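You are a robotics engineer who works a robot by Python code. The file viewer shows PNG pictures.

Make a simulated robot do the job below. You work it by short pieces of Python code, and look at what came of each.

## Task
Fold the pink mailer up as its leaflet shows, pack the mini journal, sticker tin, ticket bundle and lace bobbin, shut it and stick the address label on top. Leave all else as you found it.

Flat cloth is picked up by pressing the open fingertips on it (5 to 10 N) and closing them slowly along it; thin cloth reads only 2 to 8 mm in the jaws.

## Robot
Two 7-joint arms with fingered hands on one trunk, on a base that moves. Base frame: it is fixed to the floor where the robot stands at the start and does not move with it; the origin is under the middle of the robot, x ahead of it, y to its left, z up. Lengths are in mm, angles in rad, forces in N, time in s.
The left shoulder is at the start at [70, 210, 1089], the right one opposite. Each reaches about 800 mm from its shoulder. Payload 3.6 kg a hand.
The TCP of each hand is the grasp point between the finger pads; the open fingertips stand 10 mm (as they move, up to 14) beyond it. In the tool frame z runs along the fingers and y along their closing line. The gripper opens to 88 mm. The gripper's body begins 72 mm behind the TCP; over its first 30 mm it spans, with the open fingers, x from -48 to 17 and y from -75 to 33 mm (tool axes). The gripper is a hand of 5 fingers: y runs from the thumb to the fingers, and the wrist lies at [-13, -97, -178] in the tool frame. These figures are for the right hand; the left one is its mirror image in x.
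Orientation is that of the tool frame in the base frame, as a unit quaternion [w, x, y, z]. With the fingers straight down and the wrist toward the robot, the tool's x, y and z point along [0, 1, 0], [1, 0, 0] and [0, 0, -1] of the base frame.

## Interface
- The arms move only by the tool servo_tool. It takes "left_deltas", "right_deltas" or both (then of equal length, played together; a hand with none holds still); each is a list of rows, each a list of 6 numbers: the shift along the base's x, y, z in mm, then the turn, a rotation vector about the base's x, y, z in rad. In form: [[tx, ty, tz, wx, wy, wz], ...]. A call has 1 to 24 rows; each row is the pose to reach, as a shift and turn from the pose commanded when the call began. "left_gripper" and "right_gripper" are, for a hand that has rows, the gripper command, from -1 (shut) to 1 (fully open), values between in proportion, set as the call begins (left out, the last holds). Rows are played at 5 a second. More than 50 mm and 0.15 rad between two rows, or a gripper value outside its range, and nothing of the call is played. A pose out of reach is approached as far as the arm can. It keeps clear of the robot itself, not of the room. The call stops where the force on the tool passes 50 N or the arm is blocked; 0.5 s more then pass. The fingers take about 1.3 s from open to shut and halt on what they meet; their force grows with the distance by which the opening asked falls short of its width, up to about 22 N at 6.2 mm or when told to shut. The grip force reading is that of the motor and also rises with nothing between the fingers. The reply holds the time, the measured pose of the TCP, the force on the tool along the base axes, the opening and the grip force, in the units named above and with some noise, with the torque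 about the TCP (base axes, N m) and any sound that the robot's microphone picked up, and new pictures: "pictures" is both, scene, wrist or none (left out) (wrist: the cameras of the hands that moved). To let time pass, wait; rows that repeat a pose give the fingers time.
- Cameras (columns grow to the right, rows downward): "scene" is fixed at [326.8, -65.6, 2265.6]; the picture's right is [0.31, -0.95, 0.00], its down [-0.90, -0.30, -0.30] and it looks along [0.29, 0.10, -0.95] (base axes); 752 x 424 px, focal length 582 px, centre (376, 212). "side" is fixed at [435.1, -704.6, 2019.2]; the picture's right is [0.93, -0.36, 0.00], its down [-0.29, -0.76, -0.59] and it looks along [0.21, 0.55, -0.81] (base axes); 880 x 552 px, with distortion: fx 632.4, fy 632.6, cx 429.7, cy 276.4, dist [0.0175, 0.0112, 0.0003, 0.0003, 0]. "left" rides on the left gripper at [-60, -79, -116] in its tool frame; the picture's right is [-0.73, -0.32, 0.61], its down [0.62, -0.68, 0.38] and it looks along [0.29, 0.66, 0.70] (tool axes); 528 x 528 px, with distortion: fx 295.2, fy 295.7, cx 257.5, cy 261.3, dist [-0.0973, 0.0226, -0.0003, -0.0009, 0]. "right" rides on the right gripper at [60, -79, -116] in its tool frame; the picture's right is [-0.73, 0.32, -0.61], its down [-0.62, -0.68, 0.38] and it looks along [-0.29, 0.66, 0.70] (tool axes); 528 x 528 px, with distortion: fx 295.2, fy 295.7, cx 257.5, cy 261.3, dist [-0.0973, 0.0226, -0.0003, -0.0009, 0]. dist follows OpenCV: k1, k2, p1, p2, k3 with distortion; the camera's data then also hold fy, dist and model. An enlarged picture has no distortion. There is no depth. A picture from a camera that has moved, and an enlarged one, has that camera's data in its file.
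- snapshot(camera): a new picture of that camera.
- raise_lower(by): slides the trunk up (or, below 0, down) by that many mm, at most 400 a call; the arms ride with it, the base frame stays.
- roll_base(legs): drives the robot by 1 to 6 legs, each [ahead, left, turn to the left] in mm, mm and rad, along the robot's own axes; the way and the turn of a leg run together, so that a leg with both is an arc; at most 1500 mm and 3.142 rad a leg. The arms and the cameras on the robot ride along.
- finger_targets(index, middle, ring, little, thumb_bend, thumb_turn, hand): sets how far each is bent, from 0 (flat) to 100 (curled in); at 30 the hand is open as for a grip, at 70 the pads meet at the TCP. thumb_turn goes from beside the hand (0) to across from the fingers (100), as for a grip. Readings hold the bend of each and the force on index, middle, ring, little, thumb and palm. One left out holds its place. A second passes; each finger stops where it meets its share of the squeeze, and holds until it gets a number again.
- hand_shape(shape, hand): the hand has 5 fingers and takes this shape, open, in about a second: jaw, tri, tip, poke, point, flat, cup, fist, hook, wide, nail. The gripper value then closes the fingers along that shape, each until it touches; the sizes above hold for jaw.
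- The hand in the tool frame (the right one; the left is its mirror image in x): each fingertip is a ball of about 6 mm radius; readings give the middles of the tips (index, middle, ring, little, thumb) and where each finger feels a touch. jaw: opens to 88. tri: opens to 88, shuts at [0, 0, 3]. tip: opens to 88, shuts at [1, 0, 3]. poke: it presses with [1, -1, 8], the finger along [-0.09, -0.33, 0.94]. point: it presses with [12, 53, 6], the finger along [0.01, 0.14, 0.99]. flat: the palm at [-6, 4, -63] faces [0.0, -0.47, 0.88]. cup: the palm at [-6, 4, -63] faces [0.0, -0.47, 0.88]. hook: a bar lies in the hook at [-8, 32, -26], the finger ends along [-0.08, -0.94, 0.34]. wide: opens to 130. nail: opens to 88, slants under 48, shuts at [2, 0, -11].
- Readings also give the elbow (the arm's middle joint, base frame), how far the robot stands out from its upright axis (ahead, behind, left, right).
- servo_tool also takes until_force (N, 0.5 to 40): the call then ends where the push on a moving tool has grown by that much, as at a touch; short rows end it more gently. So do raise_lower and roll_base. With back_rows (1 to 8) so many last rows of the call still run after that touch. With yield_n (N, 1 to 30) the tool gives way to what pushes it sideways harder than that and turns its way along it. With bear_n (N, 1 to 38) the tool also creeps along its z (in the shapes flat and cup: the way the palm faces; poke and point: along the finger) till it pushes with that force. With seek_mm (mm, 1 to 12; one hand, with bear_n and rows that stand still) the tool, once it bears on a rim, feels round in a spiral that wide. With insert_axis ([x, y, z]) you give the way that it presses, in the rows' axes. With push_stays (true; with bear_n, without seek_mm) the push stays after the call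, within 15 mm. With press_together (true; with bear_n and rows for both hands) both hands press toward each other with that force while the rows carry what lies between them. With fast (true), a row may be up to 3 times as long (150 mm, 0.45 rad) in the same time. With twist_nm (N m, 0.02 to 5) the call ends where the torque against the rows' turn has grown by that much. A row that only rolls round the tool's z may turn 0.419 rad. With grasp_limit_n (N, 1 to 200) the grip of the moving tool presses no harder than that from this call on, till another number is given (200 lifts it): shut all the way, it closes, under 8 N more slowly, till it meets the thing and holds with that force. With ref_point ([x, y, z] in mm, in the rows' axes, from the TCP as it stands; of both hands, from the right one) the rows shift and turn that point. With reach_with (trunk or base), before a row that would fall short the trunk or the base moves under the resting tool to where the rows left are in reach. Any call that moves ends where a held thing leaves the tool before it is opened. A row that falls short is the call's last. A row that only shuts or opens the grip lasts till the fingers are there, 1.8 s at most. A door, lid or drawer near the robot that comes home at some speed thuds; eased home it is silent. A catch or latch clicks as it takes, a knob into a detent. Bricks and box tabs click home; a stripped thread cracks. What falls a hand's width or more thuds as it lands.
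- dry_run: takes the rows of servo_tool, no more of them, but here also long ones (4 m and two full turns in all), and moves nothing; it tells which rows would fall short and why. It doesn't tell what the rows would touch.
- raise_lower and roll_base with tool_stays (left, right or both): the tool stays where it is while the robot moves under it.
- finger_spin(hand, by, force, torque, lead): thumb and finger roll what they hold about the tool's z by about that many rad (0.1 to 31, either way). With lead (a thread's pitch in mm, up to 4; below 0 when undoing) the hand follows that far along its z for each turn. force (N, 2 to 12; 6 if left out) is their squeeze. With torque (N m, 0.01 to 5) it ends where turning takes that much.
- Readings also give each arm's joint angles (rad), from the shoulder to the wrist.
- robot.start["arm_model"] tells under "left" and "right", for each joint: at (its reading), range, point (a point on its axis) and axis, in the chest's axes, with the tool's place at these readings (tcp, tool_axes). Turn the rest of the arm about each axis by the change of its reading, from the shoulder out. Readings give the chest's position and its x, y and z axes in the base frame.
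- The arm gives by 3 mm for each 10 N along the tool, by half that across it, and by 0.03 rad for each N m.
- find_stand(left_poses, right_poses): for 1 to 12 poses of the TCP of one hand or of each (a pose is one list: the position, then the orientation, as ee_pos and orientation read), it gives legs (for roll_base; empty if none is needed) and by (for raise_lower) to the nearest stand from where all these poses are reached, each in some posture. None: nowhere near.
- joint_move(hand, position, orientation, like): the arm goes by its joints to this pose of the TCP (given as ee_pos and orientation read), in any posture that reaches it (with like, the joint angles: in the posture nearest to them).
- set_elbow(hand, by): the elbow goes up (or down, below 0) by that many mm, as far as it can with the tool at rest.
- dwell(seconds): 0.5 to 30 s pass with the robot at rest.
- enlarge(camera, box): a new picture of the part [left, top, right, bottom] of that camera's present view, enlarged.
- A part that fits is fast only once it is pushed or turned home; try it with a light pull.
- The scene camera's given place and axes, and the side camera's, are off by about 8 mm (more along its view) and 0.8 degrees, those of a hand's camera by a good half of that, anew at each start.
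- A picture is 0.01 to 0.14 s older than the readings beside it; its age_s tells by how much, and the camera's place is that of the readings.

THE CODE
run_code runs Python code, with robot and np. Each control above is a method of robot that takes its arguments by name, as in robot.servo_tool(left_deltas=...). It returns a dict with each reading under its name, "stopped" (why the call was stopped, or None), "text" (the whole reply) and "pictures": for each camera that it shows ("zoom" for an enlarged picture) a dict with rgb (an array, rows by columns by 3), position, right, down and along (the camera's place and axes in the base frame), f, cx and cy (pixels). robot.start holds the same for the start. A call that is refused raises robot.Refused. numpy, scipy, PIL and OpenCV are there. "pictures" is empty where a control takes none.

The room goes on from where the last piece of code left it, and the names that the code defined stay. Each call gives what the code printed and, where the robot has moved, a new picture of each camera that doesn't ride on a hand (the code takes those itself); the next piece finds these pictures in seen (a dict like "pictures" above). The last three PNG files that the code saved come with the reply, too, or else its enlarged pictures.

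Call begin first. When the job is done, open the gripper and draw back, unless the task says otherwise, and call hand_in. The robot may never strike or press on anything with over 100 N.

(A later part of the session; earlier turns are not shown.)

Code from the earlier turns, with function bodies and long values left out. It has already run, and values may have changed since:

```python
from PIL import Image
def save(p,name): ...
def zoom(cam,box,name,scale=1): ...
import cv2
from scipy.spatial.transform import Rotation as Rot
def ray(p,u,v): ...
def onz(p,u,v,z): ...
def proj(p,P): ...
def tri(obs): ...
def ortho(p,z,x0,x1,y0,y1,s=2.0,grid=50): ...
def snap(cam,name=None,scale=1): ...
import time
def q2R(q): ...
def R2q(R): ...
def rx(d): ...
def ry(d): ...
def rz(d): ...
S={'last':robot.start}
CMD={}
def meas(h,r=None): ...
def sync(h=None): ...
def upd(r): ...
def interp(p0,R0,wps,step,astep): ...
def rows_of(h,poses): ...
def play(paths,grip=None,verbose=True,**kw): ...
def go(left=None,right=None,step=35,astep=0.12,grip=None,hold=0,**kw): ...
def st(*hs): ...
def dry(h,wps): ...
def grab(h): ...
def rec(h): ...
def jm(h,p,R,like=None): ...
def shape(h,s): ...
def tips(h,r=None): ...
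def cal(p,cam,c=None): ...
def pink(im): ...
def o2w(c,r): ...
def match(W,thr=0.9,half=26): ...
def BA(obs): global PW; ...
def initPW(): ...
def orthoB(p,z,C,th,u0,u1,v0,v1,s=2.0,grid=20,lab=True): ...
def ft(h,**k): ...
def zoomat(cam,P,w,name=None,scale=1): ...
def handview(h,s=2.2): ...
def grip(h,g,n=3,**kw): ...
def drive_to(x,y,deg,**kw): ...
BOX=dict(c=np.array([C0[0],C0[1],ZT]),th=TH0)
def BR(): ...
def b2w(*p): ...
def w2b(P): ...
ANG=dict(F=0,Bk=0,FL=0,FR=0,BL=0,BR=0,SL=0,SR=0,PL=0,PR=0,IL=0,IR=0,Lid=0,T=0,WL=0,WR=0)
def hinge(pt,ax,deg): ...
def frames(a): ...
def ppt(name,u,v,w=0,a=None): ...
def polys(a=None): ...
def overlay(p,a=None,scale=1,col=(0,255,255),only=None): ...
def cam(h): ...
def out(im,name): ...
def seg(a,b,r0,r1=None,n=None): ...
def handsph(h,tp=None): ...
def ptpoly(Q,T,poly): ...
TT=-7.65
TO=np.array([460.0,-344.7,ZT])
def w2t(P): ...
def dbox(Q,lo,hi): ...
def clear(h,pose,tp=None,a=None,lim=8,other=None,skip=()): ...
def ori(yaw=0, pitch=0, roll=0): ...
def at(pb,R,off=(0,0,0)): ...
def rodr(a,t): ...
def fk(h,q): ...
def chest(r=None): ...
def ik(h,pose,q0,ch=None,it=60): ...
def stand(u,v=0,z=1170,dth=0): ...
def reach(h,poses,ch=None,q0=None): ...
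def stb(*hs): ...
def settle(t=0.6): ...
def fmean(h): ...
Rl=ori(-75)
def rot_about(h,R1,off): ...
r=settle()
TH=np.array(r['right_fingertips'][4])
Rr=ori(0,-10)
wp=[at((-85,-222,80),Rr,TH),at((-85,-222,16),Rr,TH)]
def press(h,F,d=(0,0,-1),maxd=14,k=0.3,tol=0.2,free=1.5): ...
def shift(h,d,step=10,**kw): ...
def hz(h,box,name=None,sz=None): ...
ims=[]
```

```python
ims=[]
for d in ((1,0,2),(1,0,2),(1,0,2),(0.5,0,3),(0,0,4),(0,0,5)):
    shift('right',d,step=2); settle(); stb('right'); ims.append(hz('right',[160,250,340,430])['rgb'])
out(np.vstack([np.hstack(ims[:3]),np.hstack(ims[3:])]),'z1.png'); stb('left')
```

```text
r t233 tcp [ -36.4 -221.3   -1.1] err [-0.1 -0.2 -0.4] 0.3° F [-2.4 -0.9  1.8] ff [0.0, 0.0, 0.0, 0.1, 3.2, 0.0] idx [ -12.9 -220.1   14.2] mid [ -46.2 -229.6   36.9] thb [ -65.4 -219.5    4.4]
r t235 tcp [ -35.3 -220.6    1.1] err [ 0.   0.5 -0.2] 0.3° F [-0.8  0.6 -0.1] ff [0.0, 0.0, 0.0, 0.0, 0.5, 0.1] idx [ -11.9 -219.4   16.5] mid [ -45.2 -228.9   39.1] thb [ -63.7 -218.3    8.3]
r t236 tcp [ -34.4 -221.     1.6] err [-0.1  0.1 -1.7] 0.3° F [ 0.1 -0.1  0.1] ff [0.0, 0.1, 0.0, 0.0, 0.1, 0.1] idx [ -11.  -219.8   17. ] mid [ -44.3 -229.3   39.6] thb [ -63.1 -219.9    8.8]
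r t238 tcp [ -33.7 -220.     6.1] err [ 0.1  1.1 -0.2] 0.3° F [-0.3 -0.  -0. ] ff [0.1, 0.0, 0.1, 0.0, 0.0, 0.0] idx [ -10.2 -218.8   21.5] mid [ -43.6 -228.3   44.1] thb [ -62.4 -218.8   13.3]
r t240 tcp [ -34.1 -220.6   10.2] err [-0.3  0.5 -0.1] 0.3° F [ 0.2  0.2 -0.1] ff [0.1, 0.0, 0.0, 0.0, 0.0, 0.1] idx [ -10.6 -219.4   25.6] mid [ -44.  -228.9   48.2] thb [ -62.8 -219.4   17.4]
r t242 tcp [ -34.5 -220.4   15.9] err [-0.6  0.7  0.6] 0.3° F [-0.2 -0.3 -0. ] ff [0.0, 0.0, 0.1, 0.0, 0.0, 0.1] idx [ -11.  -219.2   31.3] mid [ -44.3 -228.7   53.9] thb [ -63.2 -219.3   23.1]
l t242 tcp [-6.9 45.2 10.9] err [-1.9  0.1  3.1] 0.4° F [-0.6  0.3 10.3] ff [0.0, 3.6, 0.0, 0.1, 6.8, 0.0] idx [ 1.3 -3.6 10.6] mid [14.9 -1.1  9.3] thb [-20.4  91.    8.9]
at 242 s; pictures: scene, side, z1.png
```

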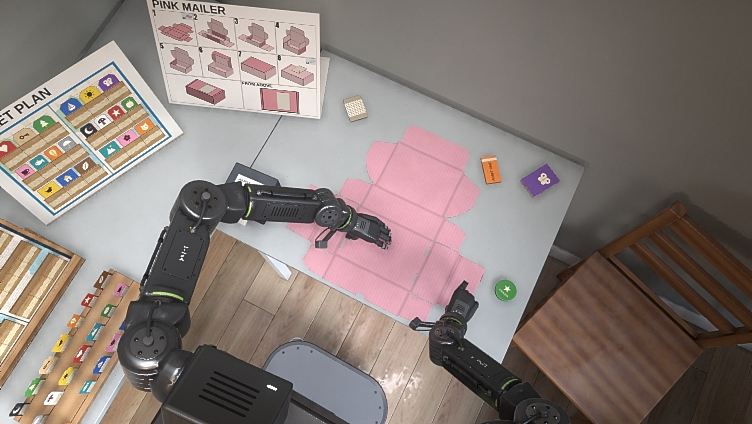

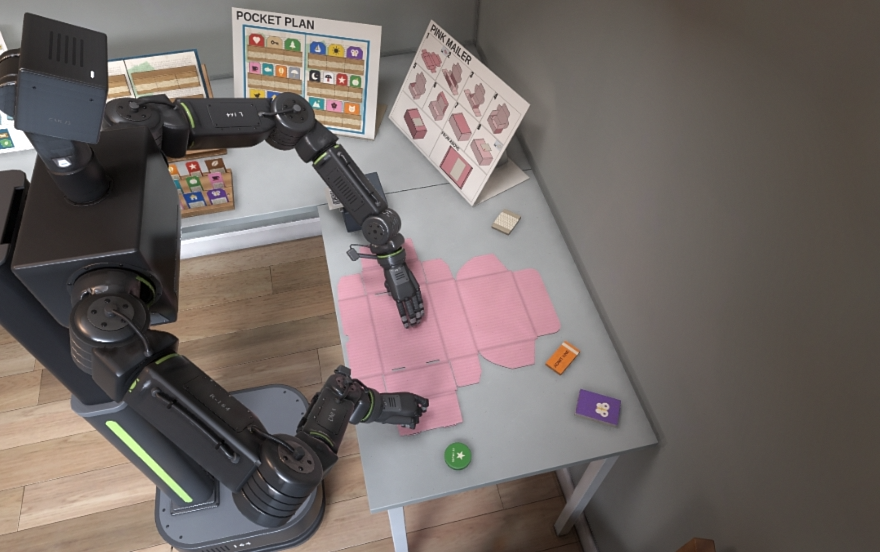

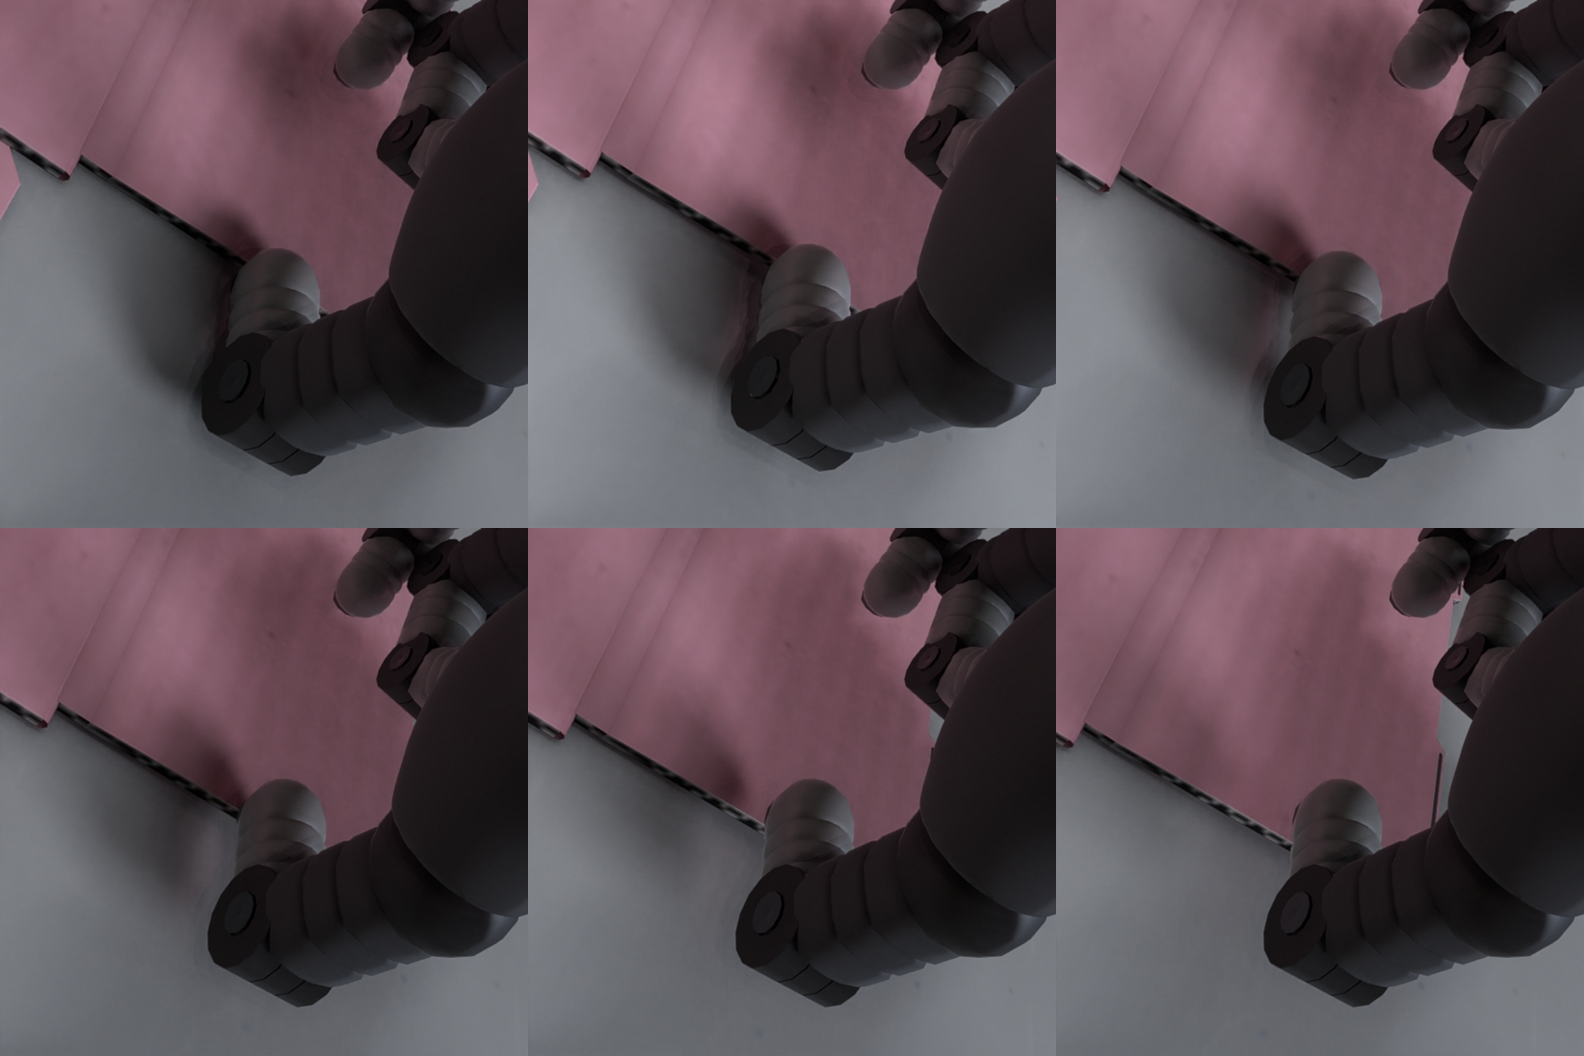

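```python
go(right=at((-40,-300,160),ori(0)))
from scipy.optimize import minimize
BOX['tilt']=0.0
def masks(p,robotmask=True):
    im=cv2.GaussianBlur(np.asarray(p['rgb']).astype('float32'),(0,0),0.7); s=im.sum(-1)+20
    r,g,b=im[...,0],im[...,1],im[...,2]
    pk=np.clip(((r-g)/s-0.02)/0.05,0,1)*((b-g)/s>-0.004)*((r-b)>0)
    valid=np.ones(pk.shape,'uint8'); valid[(s<170)&(pk<0.5)]=0
    if robotmask:
        cp,cR=chest()
        for h in ('left','right'):
            P,R=meas(h); sp=np.concatenate(list(handsph(h).values())); sp=np.c_[P+sp[:,:3]@R.T,sp[:,3]+2.5]
            J=cp+fk(h,S['last'][h+'_joint angles'])[2]@cR.T
            sp=np.r_[sp,seg(J[5],J[3],58,68),seg(J[3],J[1],70,75)]
            z=(sp[:,:3]-p['position'])@p['along']; ok=(z>25)&(np.linalg.norm(sp[:,:3]-p['position'],axis=1)<2.2*z)
            for uv,rr in zip(proj(p,sp[ok,:3]),sp[ok,3]*p['f']/z[ok]): cv2.circle(valid,(int(uv[0]),int(uv[1])),int(rr),0,-1)
    return pk,valid.astype('float32')
def render(p,a):
    H,W=p['rgb'].shape[:2]; m=np.zeros((H,W),'uint8')
    for k,P in polys(a).items():
        Pw=b2w(P)
        if p.get('dist') is not None: Pw=np.concatenate([np.linspace(Pw[i],Pw[(i+1)%len(Pw)],5)[:-1] for i in range(len(Pw))])
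        if ((Pw-p['position'])@p['along']).min()<15: continue
        cv2.fillPoly(m,[np.round(np.clip(proj(p,Pw),-5000,5000)*16).astype('int32')],255,cv2.LINE_AA,4)
    return m.astype('float32')/255
def fixedviews(c=(40,0,50),ws=(330,300)):
    P=b2w(c); return [zoomat('side',P,ws[0]),zoomat('scene',P,ws[1])]
def fit(ps,keys=('pose',),step=6,apply=True):
    M=[masks(p) for p in ps]; c0=BOX['c'].copy(); t0=BOX['th']; a0=dict(ANG); ks=[k for k in keys if k!='pose']; hp='pose' in keys
    def setx(x):
        a=dict(a0); i=0
        if hp: BOX['c']=c0+[x[0],x[1],0]; BOX['th']=t0+x[2]*0.3; i=3
        for j,k in enumerate(ks): a[k]=a0[k]+x[i+j]
        return a
    def f(x):
        a=setx(x); return sum(float((np.abs(render(p,a)-pk)*v).sum()) for p,(pk,v) in zip(ps,M))
    n=len(ks)+3*hp; x=np.zeros(n); best=f(x); f0=best; s=step
    while s>0.2:
        imp=False
        for i in range(n):
            for sg in (1,-1):
                moved=False
                while True:
                    y=x.copy(); y[i]+=sg*s; c=f(y)
                    if c<best-1e-6: x,best,imp,moved=y,c,True,True
                    else: break
                if moved: break
        if not imp: s/=2
    a=setx(x)
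    if apply: ANG.update(a)
    else: BOX['c']=c0; BOX['th']=t0
    print('fit %.0f->%.0f'%(f0,best),'table xy',np.round(w2t(BOX['c'])[:2],1),'th-TT %.1f'%(BOX['th']-TT),{k:round(float(a[k]),1) for k in ks})
    return a
def show(ps,name='z1.png'):
    ims=[overlay(p) for p in ps]; W=max(i.shape[1] for i in ims)
    out(np.vstack([np.pad(i,((0,0),(0,W-i.shape[1]),(0,0))) for i in ims]),name)
settle(); t=time.time(); V=fixedviews((100,0,0)); fit(V); print(time.time()-t); show(V)
```

```text
fit 18269->2921 table xy [147.3 381.1] th-TT 0.2 {}
7.195101022720337
at 247 s; pictures: scene, side, z1.png
```

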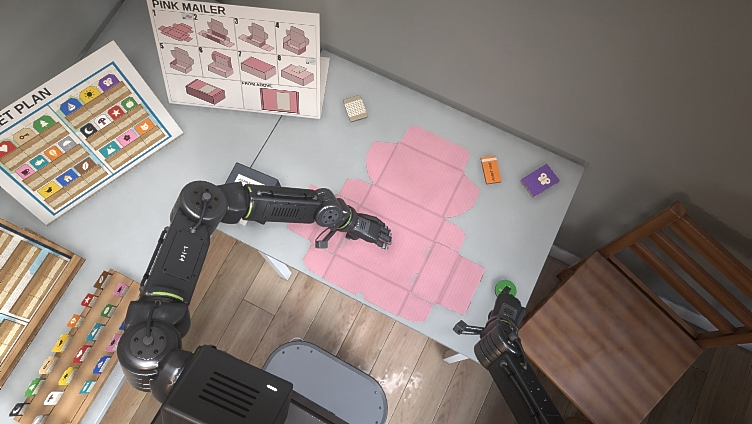

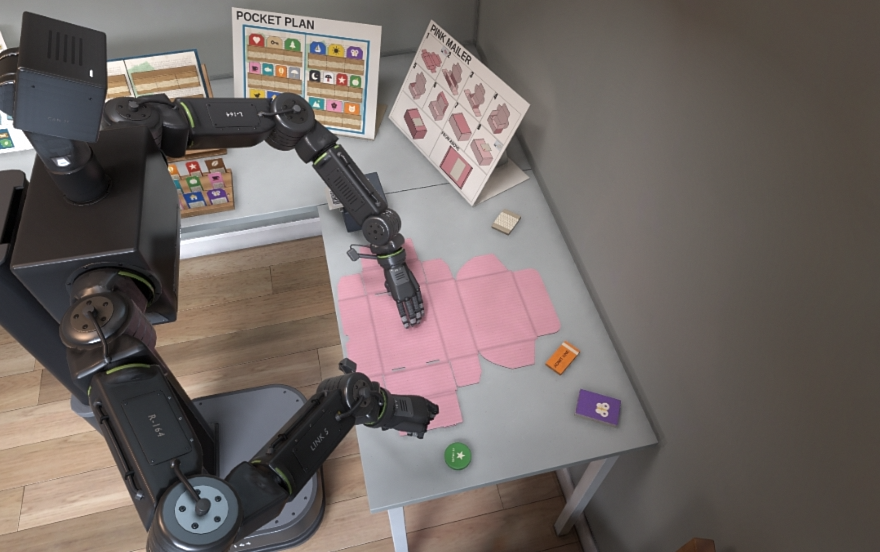

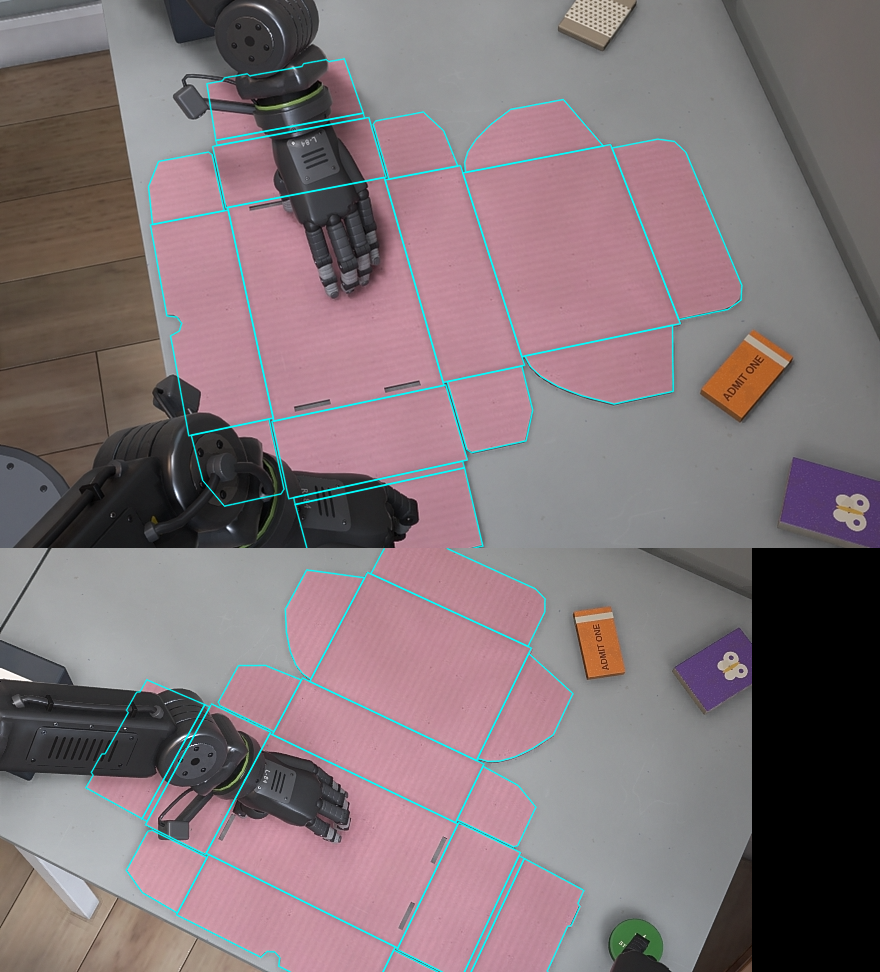

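```python
shift('left',(0,0,60),step=20); shape('right','jaw')
go(left=at((40,0,90),ori(-75,-1.8)),right=at((0,-300,200),ori(0)))
P=b2w(-590,0,0); drive_to(P[0],P[1],TT); settle(); sync()
def hold(h,u,v,yaw,F=8,z0=60,pitch=-1.8,roll=0):
    R=ori(yaw,pitch,roll); T=np.array(S['last'][h+'_fingertips']); low=(T@R.T)[:,2].min()
    a=at((u,v,z0-low),R); b=at((u,v,13-low),R); c=clear(h,b,lim=3)
    if c: print('hold clear',c)
    go(**{h:a}); go(**{h:b},step=16); f=press(h,F,maxd=12); stb(h); return f
hold('left',40,0,-75,F=7)
```

```text
None [71.0, 88.3, -0.133] [609.0, 267.0, 376.0, 557.0]
press: max travel
l t268 tcp [36.2  0.  45.8] err [-3.8  0.  42.3] 0.3° F [ 0.  -0.   0.2] ff [0.1, 0.0, 0.1, 0.0, 0.1, 0.0] idx [ 44.6 -48.7  45.7] mid [ 58.1 -46.2  44.4] thb [22.7 48.1 43.4]
at 268 s; pictures: scene, side
```

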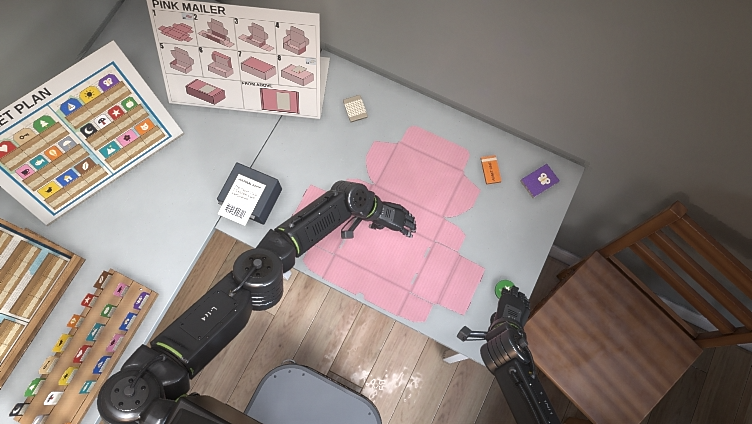

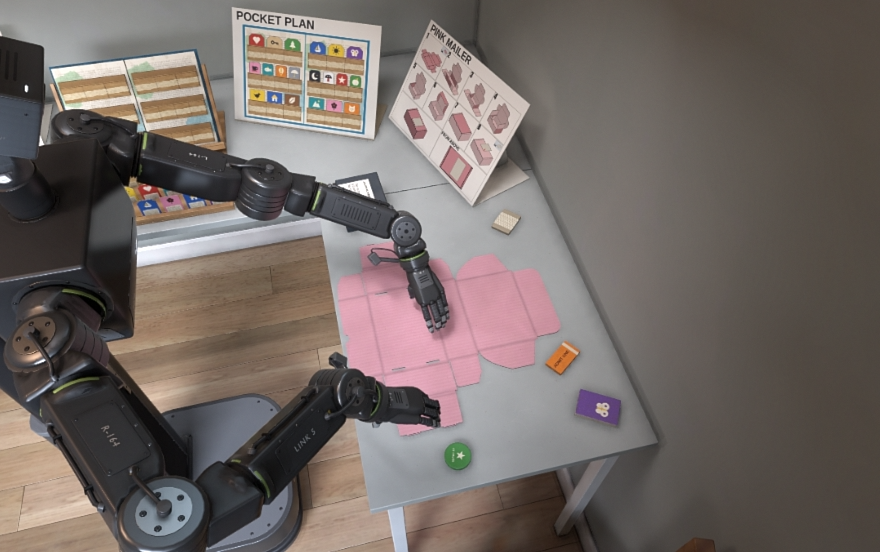

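```python
shift('left',(-60,0,0),step=6); settle(); stb('left')
shift('left',(-60,0,0),step=6); settle(); stb('left')
BOX['c']=b2w(-118,0,0); V=fixedviews((80,0,0),(360,330)); fit(V,('pose','F','Lid')); show(V)
```

```text
l t272 tcp [-24.8   1.   45.3] err [-4.8  1.  41.8] 0.2° F [0.5 0.  0.3] ff [0.1, 0.0, 0.0, 0.1, 0.1, 0.0] idx [-16.4 -47.7  45.2] mid [ -2.9 -45.3  43.9] thb [-38.3  49.1  42.9]
l t275 tcp [-85.5   0.3  45.5] err [-5.5  0.3 42. ] 0.2° F [ 0.3 -0.4  0.1] ff [0.1, 0.0, 0.1, 0.0, 0.1, 0.1] idx [-77.1 -48.4  45.4] mid [-63.6 -45.9  44.1] thb [-99.   48.4  43.1]
fit 148082->2263 table xy [147.3 381.4] th-TT 0.2 {'F': 3.4, 'Lid': 0.0}
at 275 s; pictures: scene, side, z1.png
```

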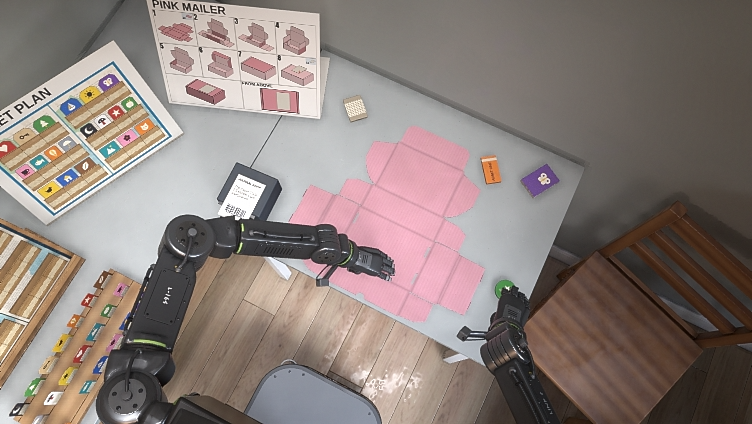

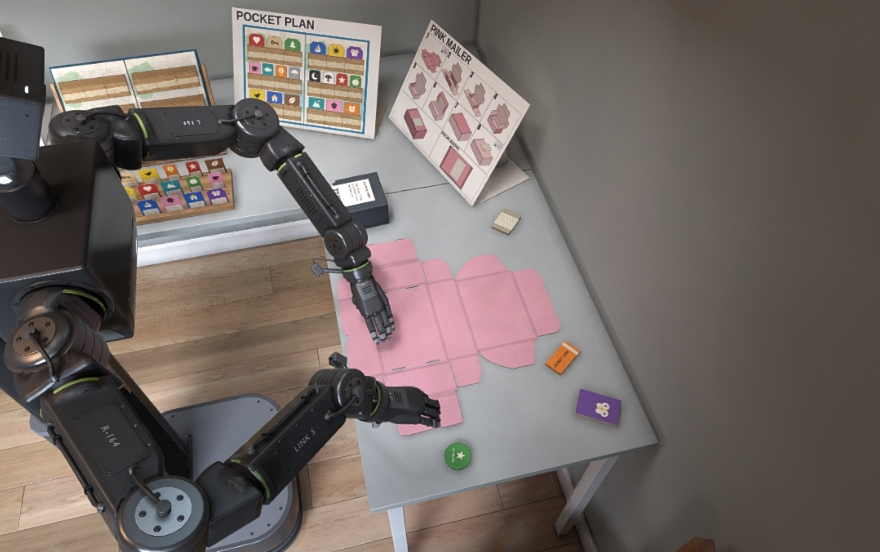

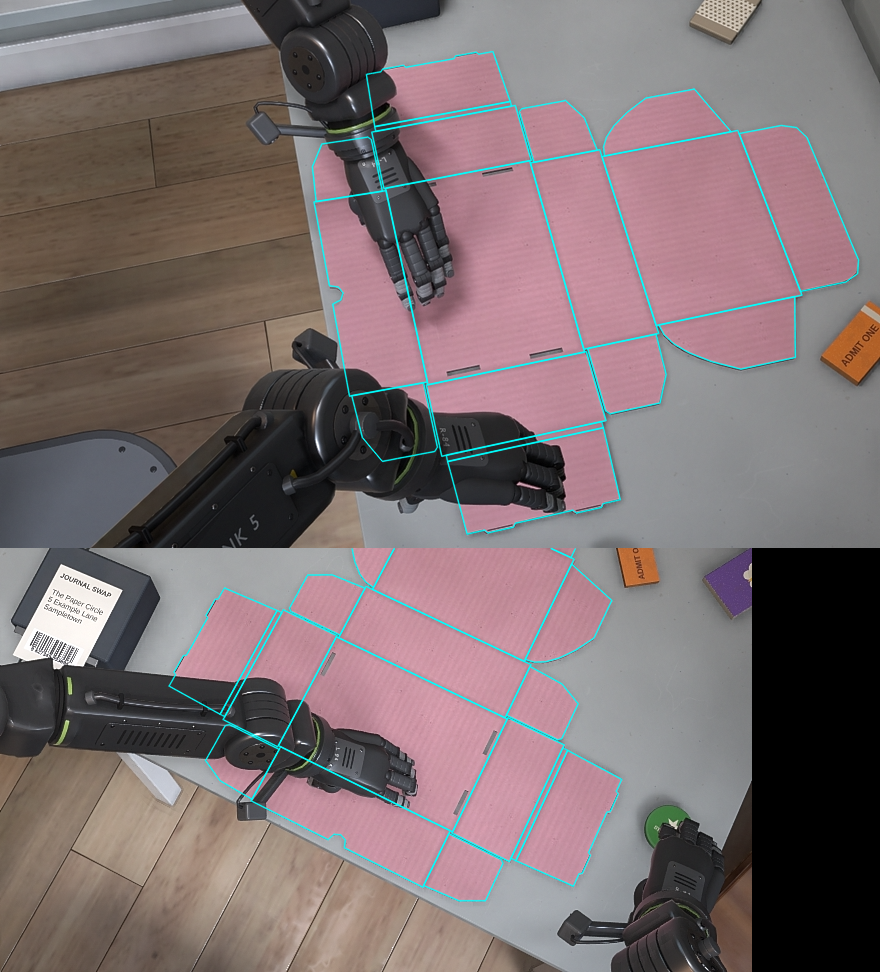

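```python
ANG['F']=0; sync()
KEYS=('time_s','left_','right_','trunk travel','robot x','stands out','chest ','left joints allow','right joints allow')
def extra(r):
    return [l for l in r['text'].split('\n') if l.strip() and not l.startswith(KEYS)]
def upd(r):
    S['last']=r; e=extra(r)
    if e: print('  >>',' | '.join(e)[:400])
    return r
class Short(Exception): pass
def play(paths,grip=None,verbose=True,**kw):
    n=max(len(v) for v in paths.values())
    paths={h:list(v)+[v[-1]]*(n-len(v)) for h,v in paths.items()}
    r=None
    for i in range(0,n,24):
        a=dict(kw)
        for h,v in paths.items():
            a[h+'_deltas']=rows_of(h,v[i:i+24])
            if grip and h in grip and i==0: a[h+'_gripper']=float(grip[h])
        r=upd(robot.servo_tool(**a))
        for h,v in paths.items():
            CMD[h]=v[i:i+24][-1]
            if r['stopped'] or 'bear_n' in kw or 'yield_n' in kw: sync(h)
        if r['stopped']:
            if 'until_force' in kw or 'twist_nm' in kw: break
            raise Short(r['stopped'])
        for h in paths:
            p,R=meas(h); e=np.linalg.norm(p-CMD[h][0]); ea=np.linalg.norm(Rot.from_matrix(R@CMD[h][1].T).as_rotvec())
            if e>7+0.35*np.linalg.norm(r[h+'_force']) or ea>0.06:
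                sync(h); raise Short('%s off by %.1f mm %.3f rad'%(h,e,ea))
    return r
def tstand(x,y,z,dth=0): 
    p=TO+rz(TT)@[x,y,0]; p[2]=z; return p,rz(TT+dth)
print(w2t(chest()[0]))
SP=np.array([-8,89,-16.])
cs=BOX['c'].copy()
for sx,sy in ((-440,380),(-380,380),(-380,330),(-330,330)):
  for z in (1150,1200,1270):
    ch=tstand(sx,sy,z); BOX['c']=cs
    a=reach('left',[at((40,0,10),ori(-75))],ch)[0]
    BOX['c']=b2w(-122,0,0)
    b=reach('left',[at((-62,0,0),ori(-75)),at((-40,0,0),ori(-30,-20))],ch)[0]
    c=reach('right',[at((200,-190,60),ori(80,-20),SP),at((200,-190,8),ori(85,-20),SP),at((200,-90,8),ori(85,-20),SP),at((80,-90,130),ori(90,-20),SP),at((0,-90,110),ori(90,-20),SP)],ch)[0]
    print(sx,sy,z,a,b,c)
BOX['c']=cs
```

```text
[-438.286  373.983  469.4  ]
-440 380 1150 [(0, 0.47)] [(0, 0.56), (0, 0.38)] [(43, 0.0), (83, 0.0), (54, 0.0), (143, 0.0), (193, 0.0)]
-440 380 1200 [(0, 0.4)] [(0, 0.67), (0, 0.52)] [(57, 0.0), (100, 0.0), (80, 0.05), (111, 0.0), (159, 0.0)]
-440 380 1270 [(47, 0.0)] [(0, 0.85), (0, 0.75)] [(94, 0.12), (137, 0.12), (116, 0.22), (0, 0.39), (0, 0.58)]
-380 380 1150 [(0, 0.61)] [(0, 0.35), (0, 0.23)] [(0, 0.1), (20, 0.0), (0, 0.15), (0, 0.31), (0, 0.46)]
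-380 380 1200 [(0, 0.65)] [(0, 0.47), (0, 0.38)] [(0, 0.01), (48, 0.06), (19, 0.11), (0, 0.31), (0, 0.46)]
-380 380 1270 [(0, 0.59)] [(0, 0.67), (0, 0.62)] [(36, 0.12), (84, 0.12), (60, 0.23), (0, 0.57), (0, 0.71)]
-380 330 1150 [(0, 0.59)] [(0, 0.3), (0, 0.17)] [(0, 0.22), (2, 0.0), (0, 0.24), (0, 0.38), (0, 0.52)]
-380 330 1200 [(0, 0.63)] [(0, 0.42), (0, 0.32)] [(0, 0.18), (27, 0.0), (13, 0.19), (0, 0.38), (0, 0.52)]
-380 330 1270 [(0, 0.66)] [(0, 0.62), (0, 0.56)] [(21, 0.03), (73, 0.03), (54, 0.03), (113, 0.0), (173, 0.0)]
-330 330 1150 [(0, 0.67)] [(0, 0.15), (0, 0.06)] [(0, 0.35), (0, 0.2), (0, 0.36), (0, 0.44), (0, 0.36)]
-330 330 1200 [(0, 0.72)] [(0, 0.27), (0, 0.23)] [(0, 0.52), (0, 0.27), (0, 0.52), (0, 0.72), (0, 0.46)]
-330 330 1270 [(0, 0.78)] [(0, 0.49), (0, 0.48)] [(0, 0.42), (27, 0.16), (8, 0.33), (0, 0.76), (0, 0.65)]
at 275 s; pictures: none, as the robot has not moved
```

```python
go(left=at((-70,20,190),ori(-75,-1.8)),right=at((-60,-280,260),ori(0)))
P,_=tstand(-360,335,0); drive_to(P[0],P[1],TT); r=upd(robot.raise_lower(by=-70)); settle(); sync(); print(w2t(chest()[0]))
hold('left',40,0,-75,F=7)
```

```text
None [145.8, 34.3, -0.136] [593.0, 267.0, 429.0, 551.0]
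[-355.154  331.976  406.6  ]
l t291 tcp [40.4  0.3  9.4] err [0.4 0.3 4. ] 0.6° F [-1.1  0.4  5.8] ff [0.0, 4.7, 0.0, 0.0, 1.0, 0.0] idx [ 48.3 -48.5   9.7] mid [ 61.5 -45.9   7.9] thb [28.1 49.6  7.5]
at 291 s; pictures: scene, side
```

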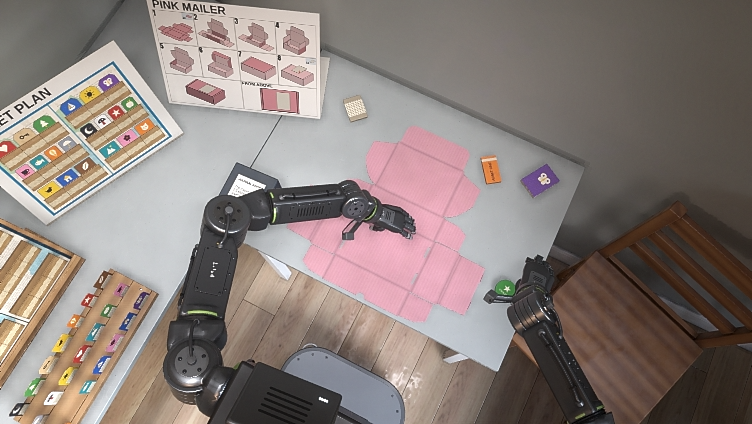

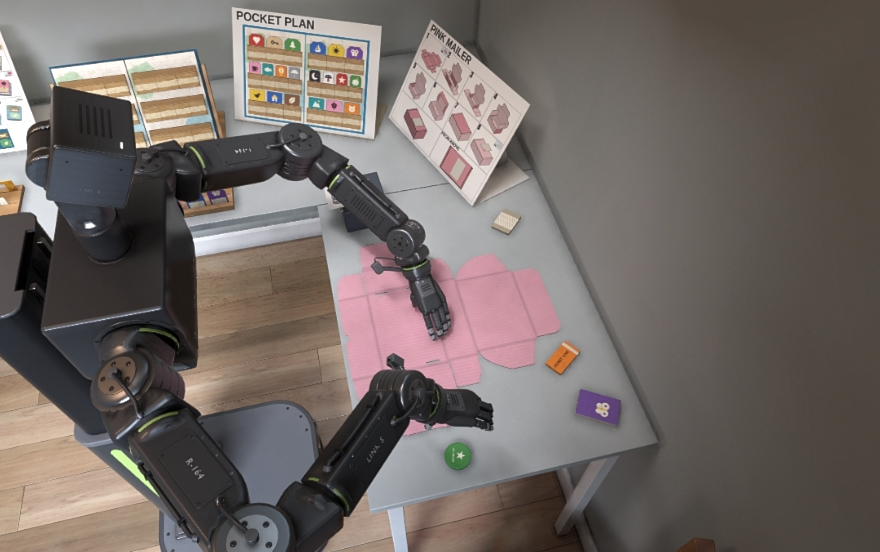

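```python
shift('left',(-60,0,0),step=6); settle(); stb('left')
shift('left',(-60,0,0),step=6); settle(); stb('left')
BOX['c']=b2w(-118,0,0); V=fixedviews((80,0,0),(360,330)); fit(V,('pose','F')); show(V)
```

```text
l t295 tcp [-17.6   0.6   9.7] err [2.4 0.6 4.3] 0.7° F [2.  0.7 7.5] ff [0.0, 5.3, 0.0, 0.0, 2.5, 0.1] idx [ -9.6 -48.2  10.2] mid [  4.6 -45.8   7.8] thb [-31.2  51.3   7.6]
l t298 tcp [-77.8   0.4   9.2] err [2.2 0.4 3.8] 0.5° F [1.9 0.3 6.5] ff [0.1, 3.3, 0.0, 0.0, 3.0, 0.0] idx [-69.9 -48.4   9.3] mid [-55.8 -44.9   8.3] thb [-91.6  49.5   7.3]
fit 135555->1853 table xy [129.8 381.5] th-TT 2.3 {'F': 4.9}
at 298 s; pictures: scene, side, z1.png
```

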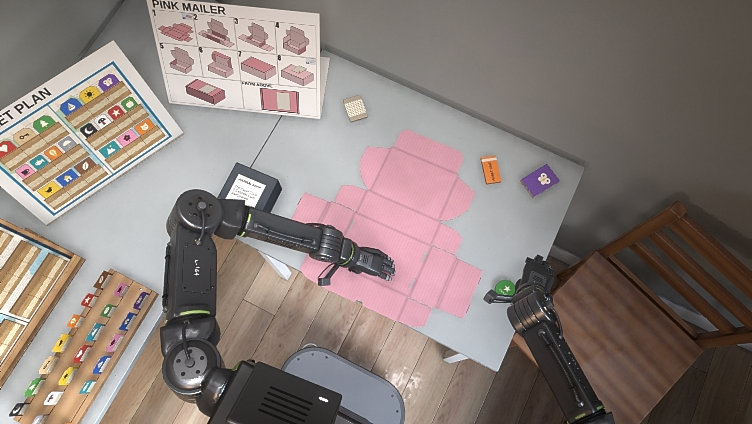

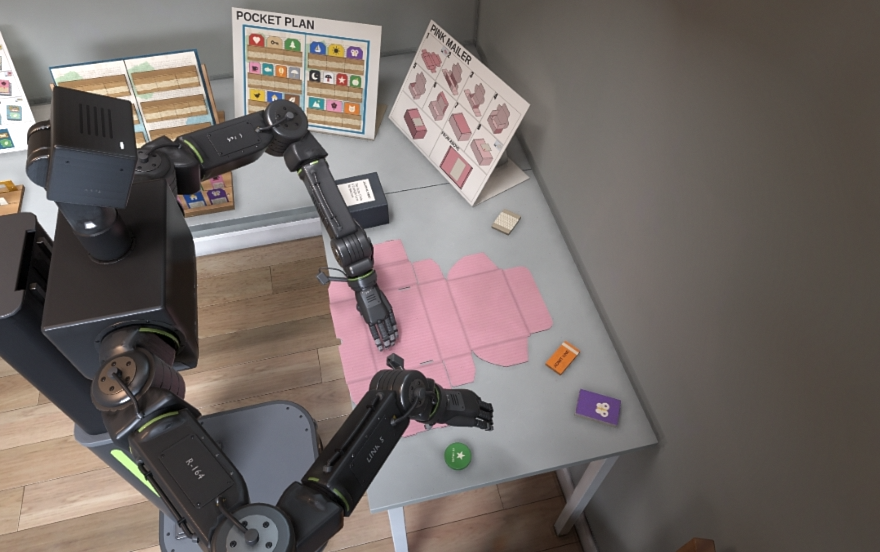

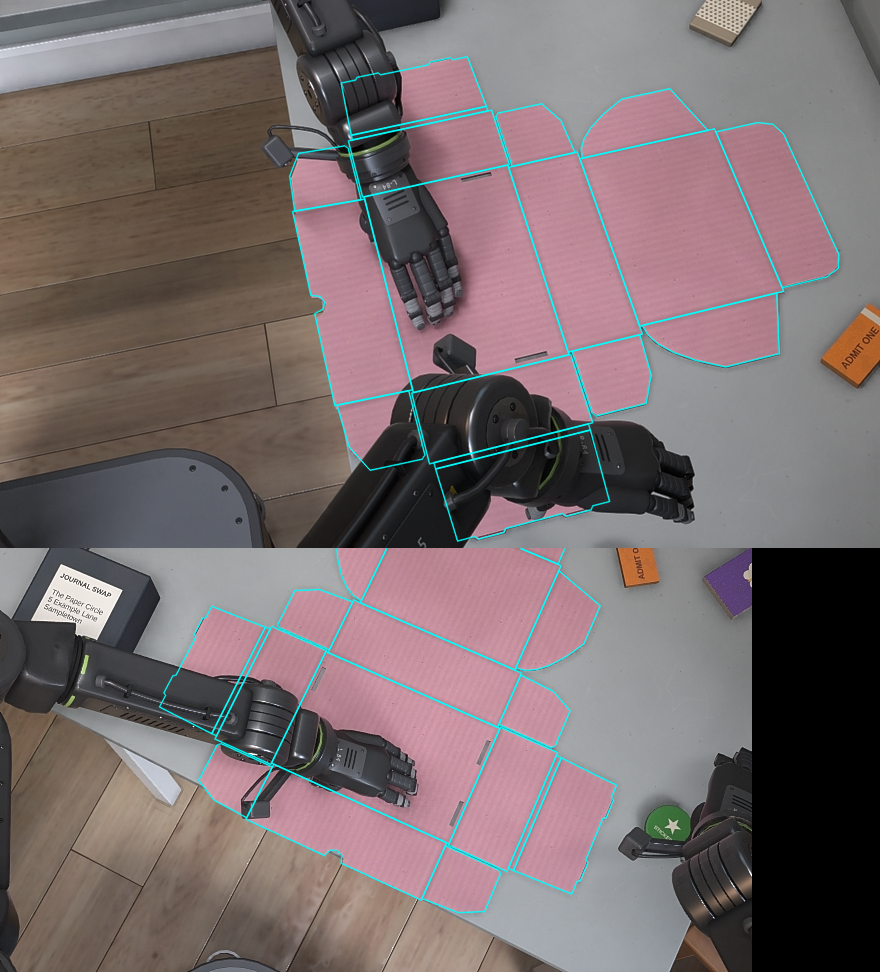

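```python
ANG['F']=0
shift('left',(0,0,50),step=20); shape('left','wide'); settle(); print(S['last']['left_fingertips'])
hold('left',40,0,-80,F=8,pitch=-0.8)
shift('left',(-30,0,0),step=5); settle(); stb('left')
V=fixedviews((80,0,0),(360,330)); BOX['c']=b2w(-25,0,0); fit(V,('pose',)); show(V)
```

```text
[[-4.8, 70.4, -12.9], [9.8, 70.4, -11.5], [23.2, 70.7, -14.2], [39.3, 65.9, -33.5], [-0.2, -70.9, -13.3]]
l t311 tcp [41.8  0.3 -5.6] err [1.8 0.3 4.4] 0.4° F [0.3 0.8 8.4] ff [0.0, 4.2, 0.0, 0.1, 4.5, 0.0] idx [ 49.3 -69.7   8.6] mid [ 63.7 -69.3   8.2] thb [29.1 70.3  6.4]
l t314 tcp [11.6 -1.8 -6.6] err [ 1.6 -1.8  3.4] 0.6° F [ 3.3 -0.1  9.2] ff [0.0, 4.0, 0.0, 0.0, 3.9, 0.1] idx [ 19.  -71.7   7.8] mid [ 31.7 -70.4   7. ] thb [-0.8 67.8  6.4]
fit 31393->2329 table xy [124.2 380.1] th-TT 3.2 {}
at 314 s; pictures: scene, side, z1.png
```

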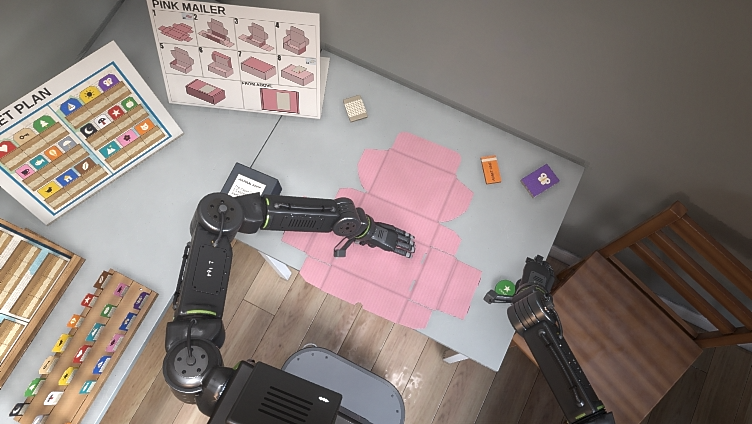

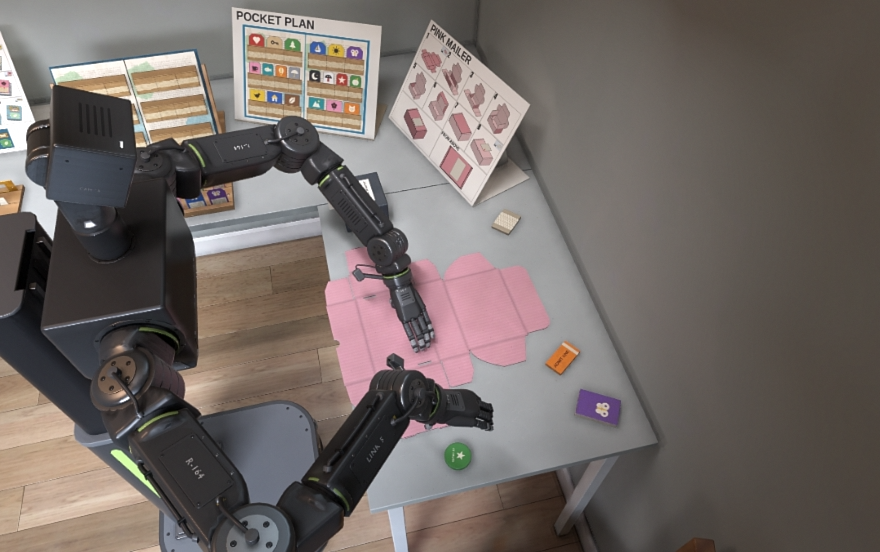

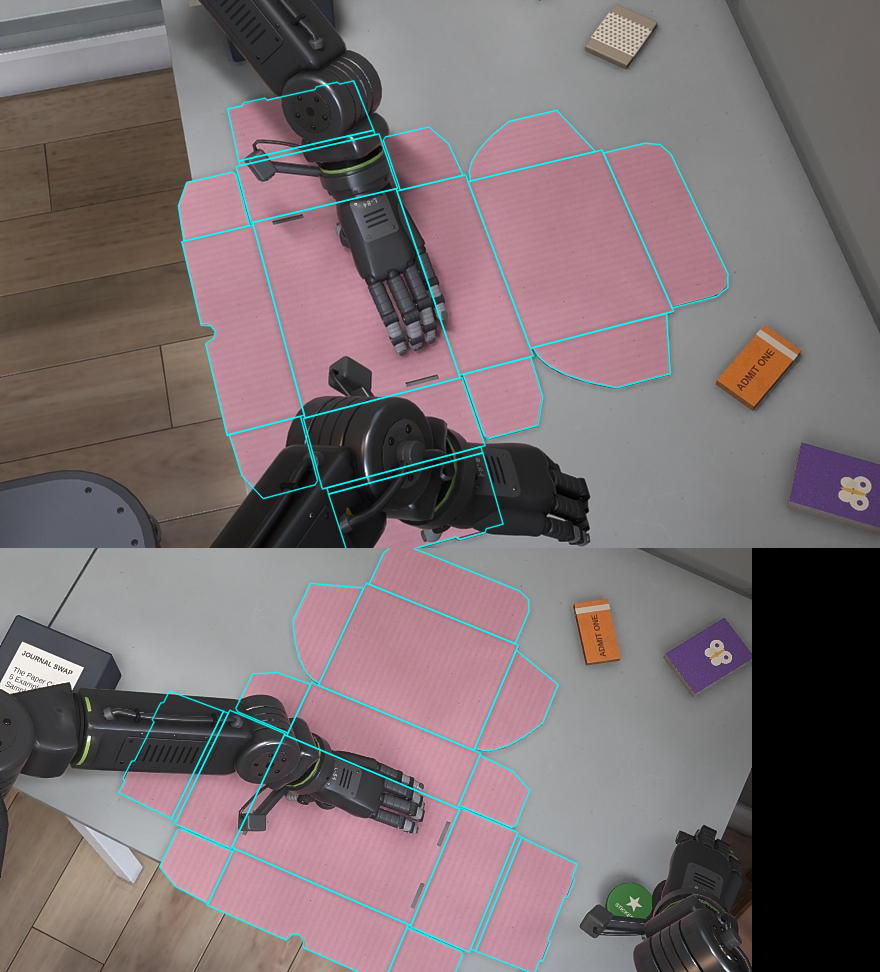

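```python
def tipoff(h,i): return np.array(S['last'][h+'_fingertips'][i],float)
def fingers(h,n=2,**k):
    for _ in range(n): r=ft(h,**k)
    return r
fingers('right',index=0,middle=0,ring=0,little=0,thumb_bend=0,thumb_turn=0); settle(); SP=tipoff('right',1); print(S['last']['right_fingertips'])
def lerp(x,xs,ys): return np.array([np.interp(x,xs,c) for c in np.array(ys,float).reshape(len(xs),-1).T]).squeeze()
def A_(**k): a=dict(ANG); a.update(k); return a
def other(h):
    oh='left' if h=='right' else 'right'; return (meas(oh),S['last'][oh+'_fingertips'])
def check(h,seq,lim=3,tp=None,skip=(),oth=None):
    q=np.array(S['last'][h+'_joint angles'])
    for lab,pose,a in seq:
        q,e,m,_=ik(h,pose,q); print(lab,'ik',int(e),round(float(m),2),clear(h,pose,tp=tp,a=a,lim=lim,other=oth or other(h),skip=skip))
def fpose(a):
    r=float(lerp(a,[0,20,60],[66,58,50])); R=ori(15,float(lerp(a,[0,60,130],[-22,-15,0])))
    return at(ppt('F',-71.5-r,-40,-7.2,A_(F=a)),R,SP)
R0=ori(15,-22)
pre=[at((-190,-60,120),R0,SP),at((-165,-40,-14),R0,SP),at((-138,-40,-14),R0,SP)]
check('right',[(i,p,ANG) for i,p in enumerate(pre)]+[(a,fpose(a),A_(F=a)) for a in (0,10,20,40,60,90,110,130)])
print(dry('right',pre+[fpose(a) for a in (0,30,60,90,130)])[:500])
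```

```text
[[10.2, 81.7, -21.3], [-9.6, 88.8, -15.6], [-26.4, 82.6, -19.5], [-44.8, 64.0, -30.5], [90.1, -37.0, -71.6]]
0 ik 8 0.0 {}
1 ik 0 0.48 {}
2 ik 0 0.5 {}
0 ik 0 0.47 {'middle-F': -3.2, 'ring-F': -1.4}
10 ik 0 0.42 {'index-F': 2.5, 'middle-F': -3.9, 'middle-table': 2.5, 'ring-F': -1.2}
20 ik 0 0.37 {'index-F': 2.5, 'middle-F': -3.5, 'ring-F': -0.3}
40 ik 0 0.3 {'middle-F': -0.1, 'ring-F': 0.6}
60 ik 0 0.26 {'middle-F': 0.5, 'ring-F': 1.5}
90 ik 0 0.22 {'middle-F': 0.4, 'ring-F': 2.6}
110 ik 0 0.16 {'middle-F': 0.5}
130 ik 0 0.05 {'middle-F': 0.4}
right hand would fall short: row 1, 2 (row 1: joint 4 at its end (1 is at the shoulder); short by 249.0 mm and 0.314 rad; another posture of the arm reaches the last pose; with reach_with the robot looks for a place from which the rows are in reach)
right fingertips at the last pose, as now bent (base frame): [[575.0, -3.0, 851.0], [585.0, -21.0, 845.0], [581.0, -40.0, 849.0], [567.0, -61.0, 860.0], [443.0, 54.0, 900.0]]
at 317 s; pictures: scene, side
```

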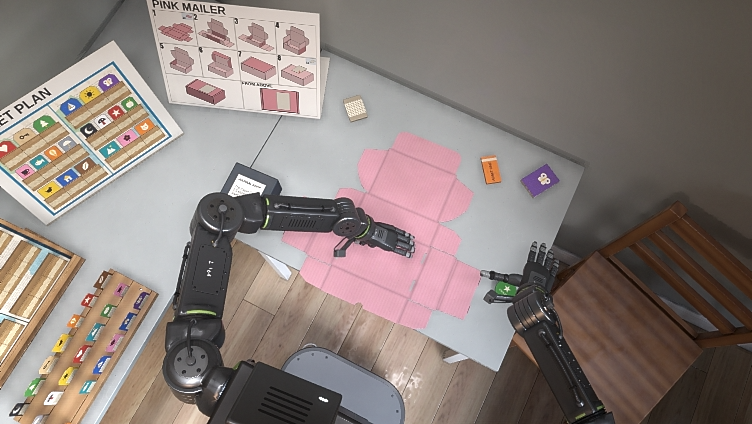

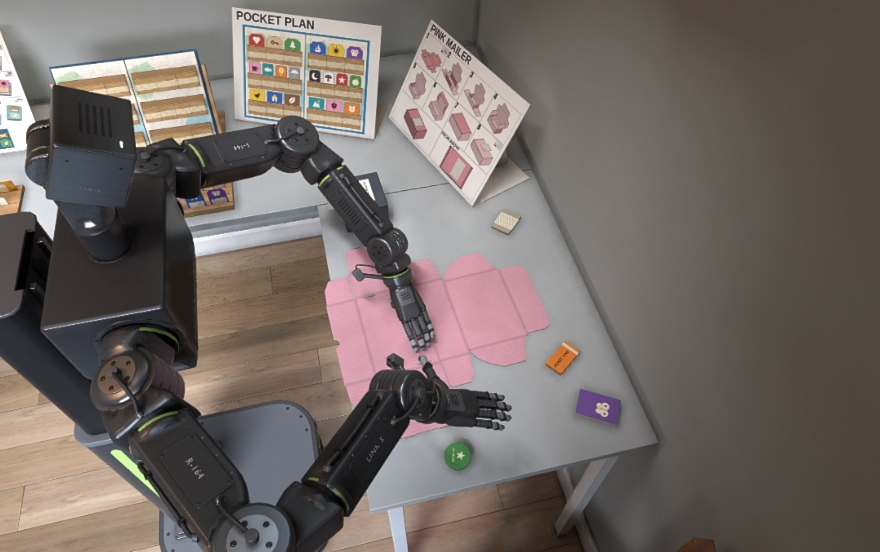

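```python
def fpose(a,yaw=30):
    r=float(lerp(a,[0,20,60],[66,58,50])); R=ori(yaw,float(lerp(a,[0,60,130],[-22,-15,-3])))
    return at(ppt('F',-71.5-r,-30,-7.2,A_(F=a)),R,SP)
R0=ori(30,-22)
pre=[at((20,-230,120),ori(15,-8),SP),at((-90,-130,50),ori(30,-18),SP),at((-172,-50,30),R0,SP),at((-172,-35,-15),R0,SP),at((-139,-30,-15),R0,SP)]
print(dry('right',pre+[fpose(a) for a in (0,30,60,90,130)])[:400])
def pathcheck(h,wps,lim=3,a=None,tp=None,skip=(),start=None):
    P=interp(*(start or CMD[h]),wps,6,0.04); worst={}
    for ps in P:
        for k,v in clear(h,ps,tp=tp,a=a,lim=lim,other=other(h),skip=skip).items(): worst[k]=min(v,worst.get(k,99))
    return worst
print(pathcheck('right',pre,lim=8))
```

```text
every row is in reach
right fingertips at the last pose, as now bent (base frame): [[571.0, 3.0, 850.0], [586.0, -11.0, 845.0], [587.0, -30.0, 848.0], [578.0, -54.0, 858.0], [427.0, 23.0, 894.0]]
{'middle-F': 4.0, 'ring-F': 5.4, 'middle-table': 6.9, 'ring-table': 3.8, 'little-F': 5.2}
at 317 s; pictures: scene, side
```

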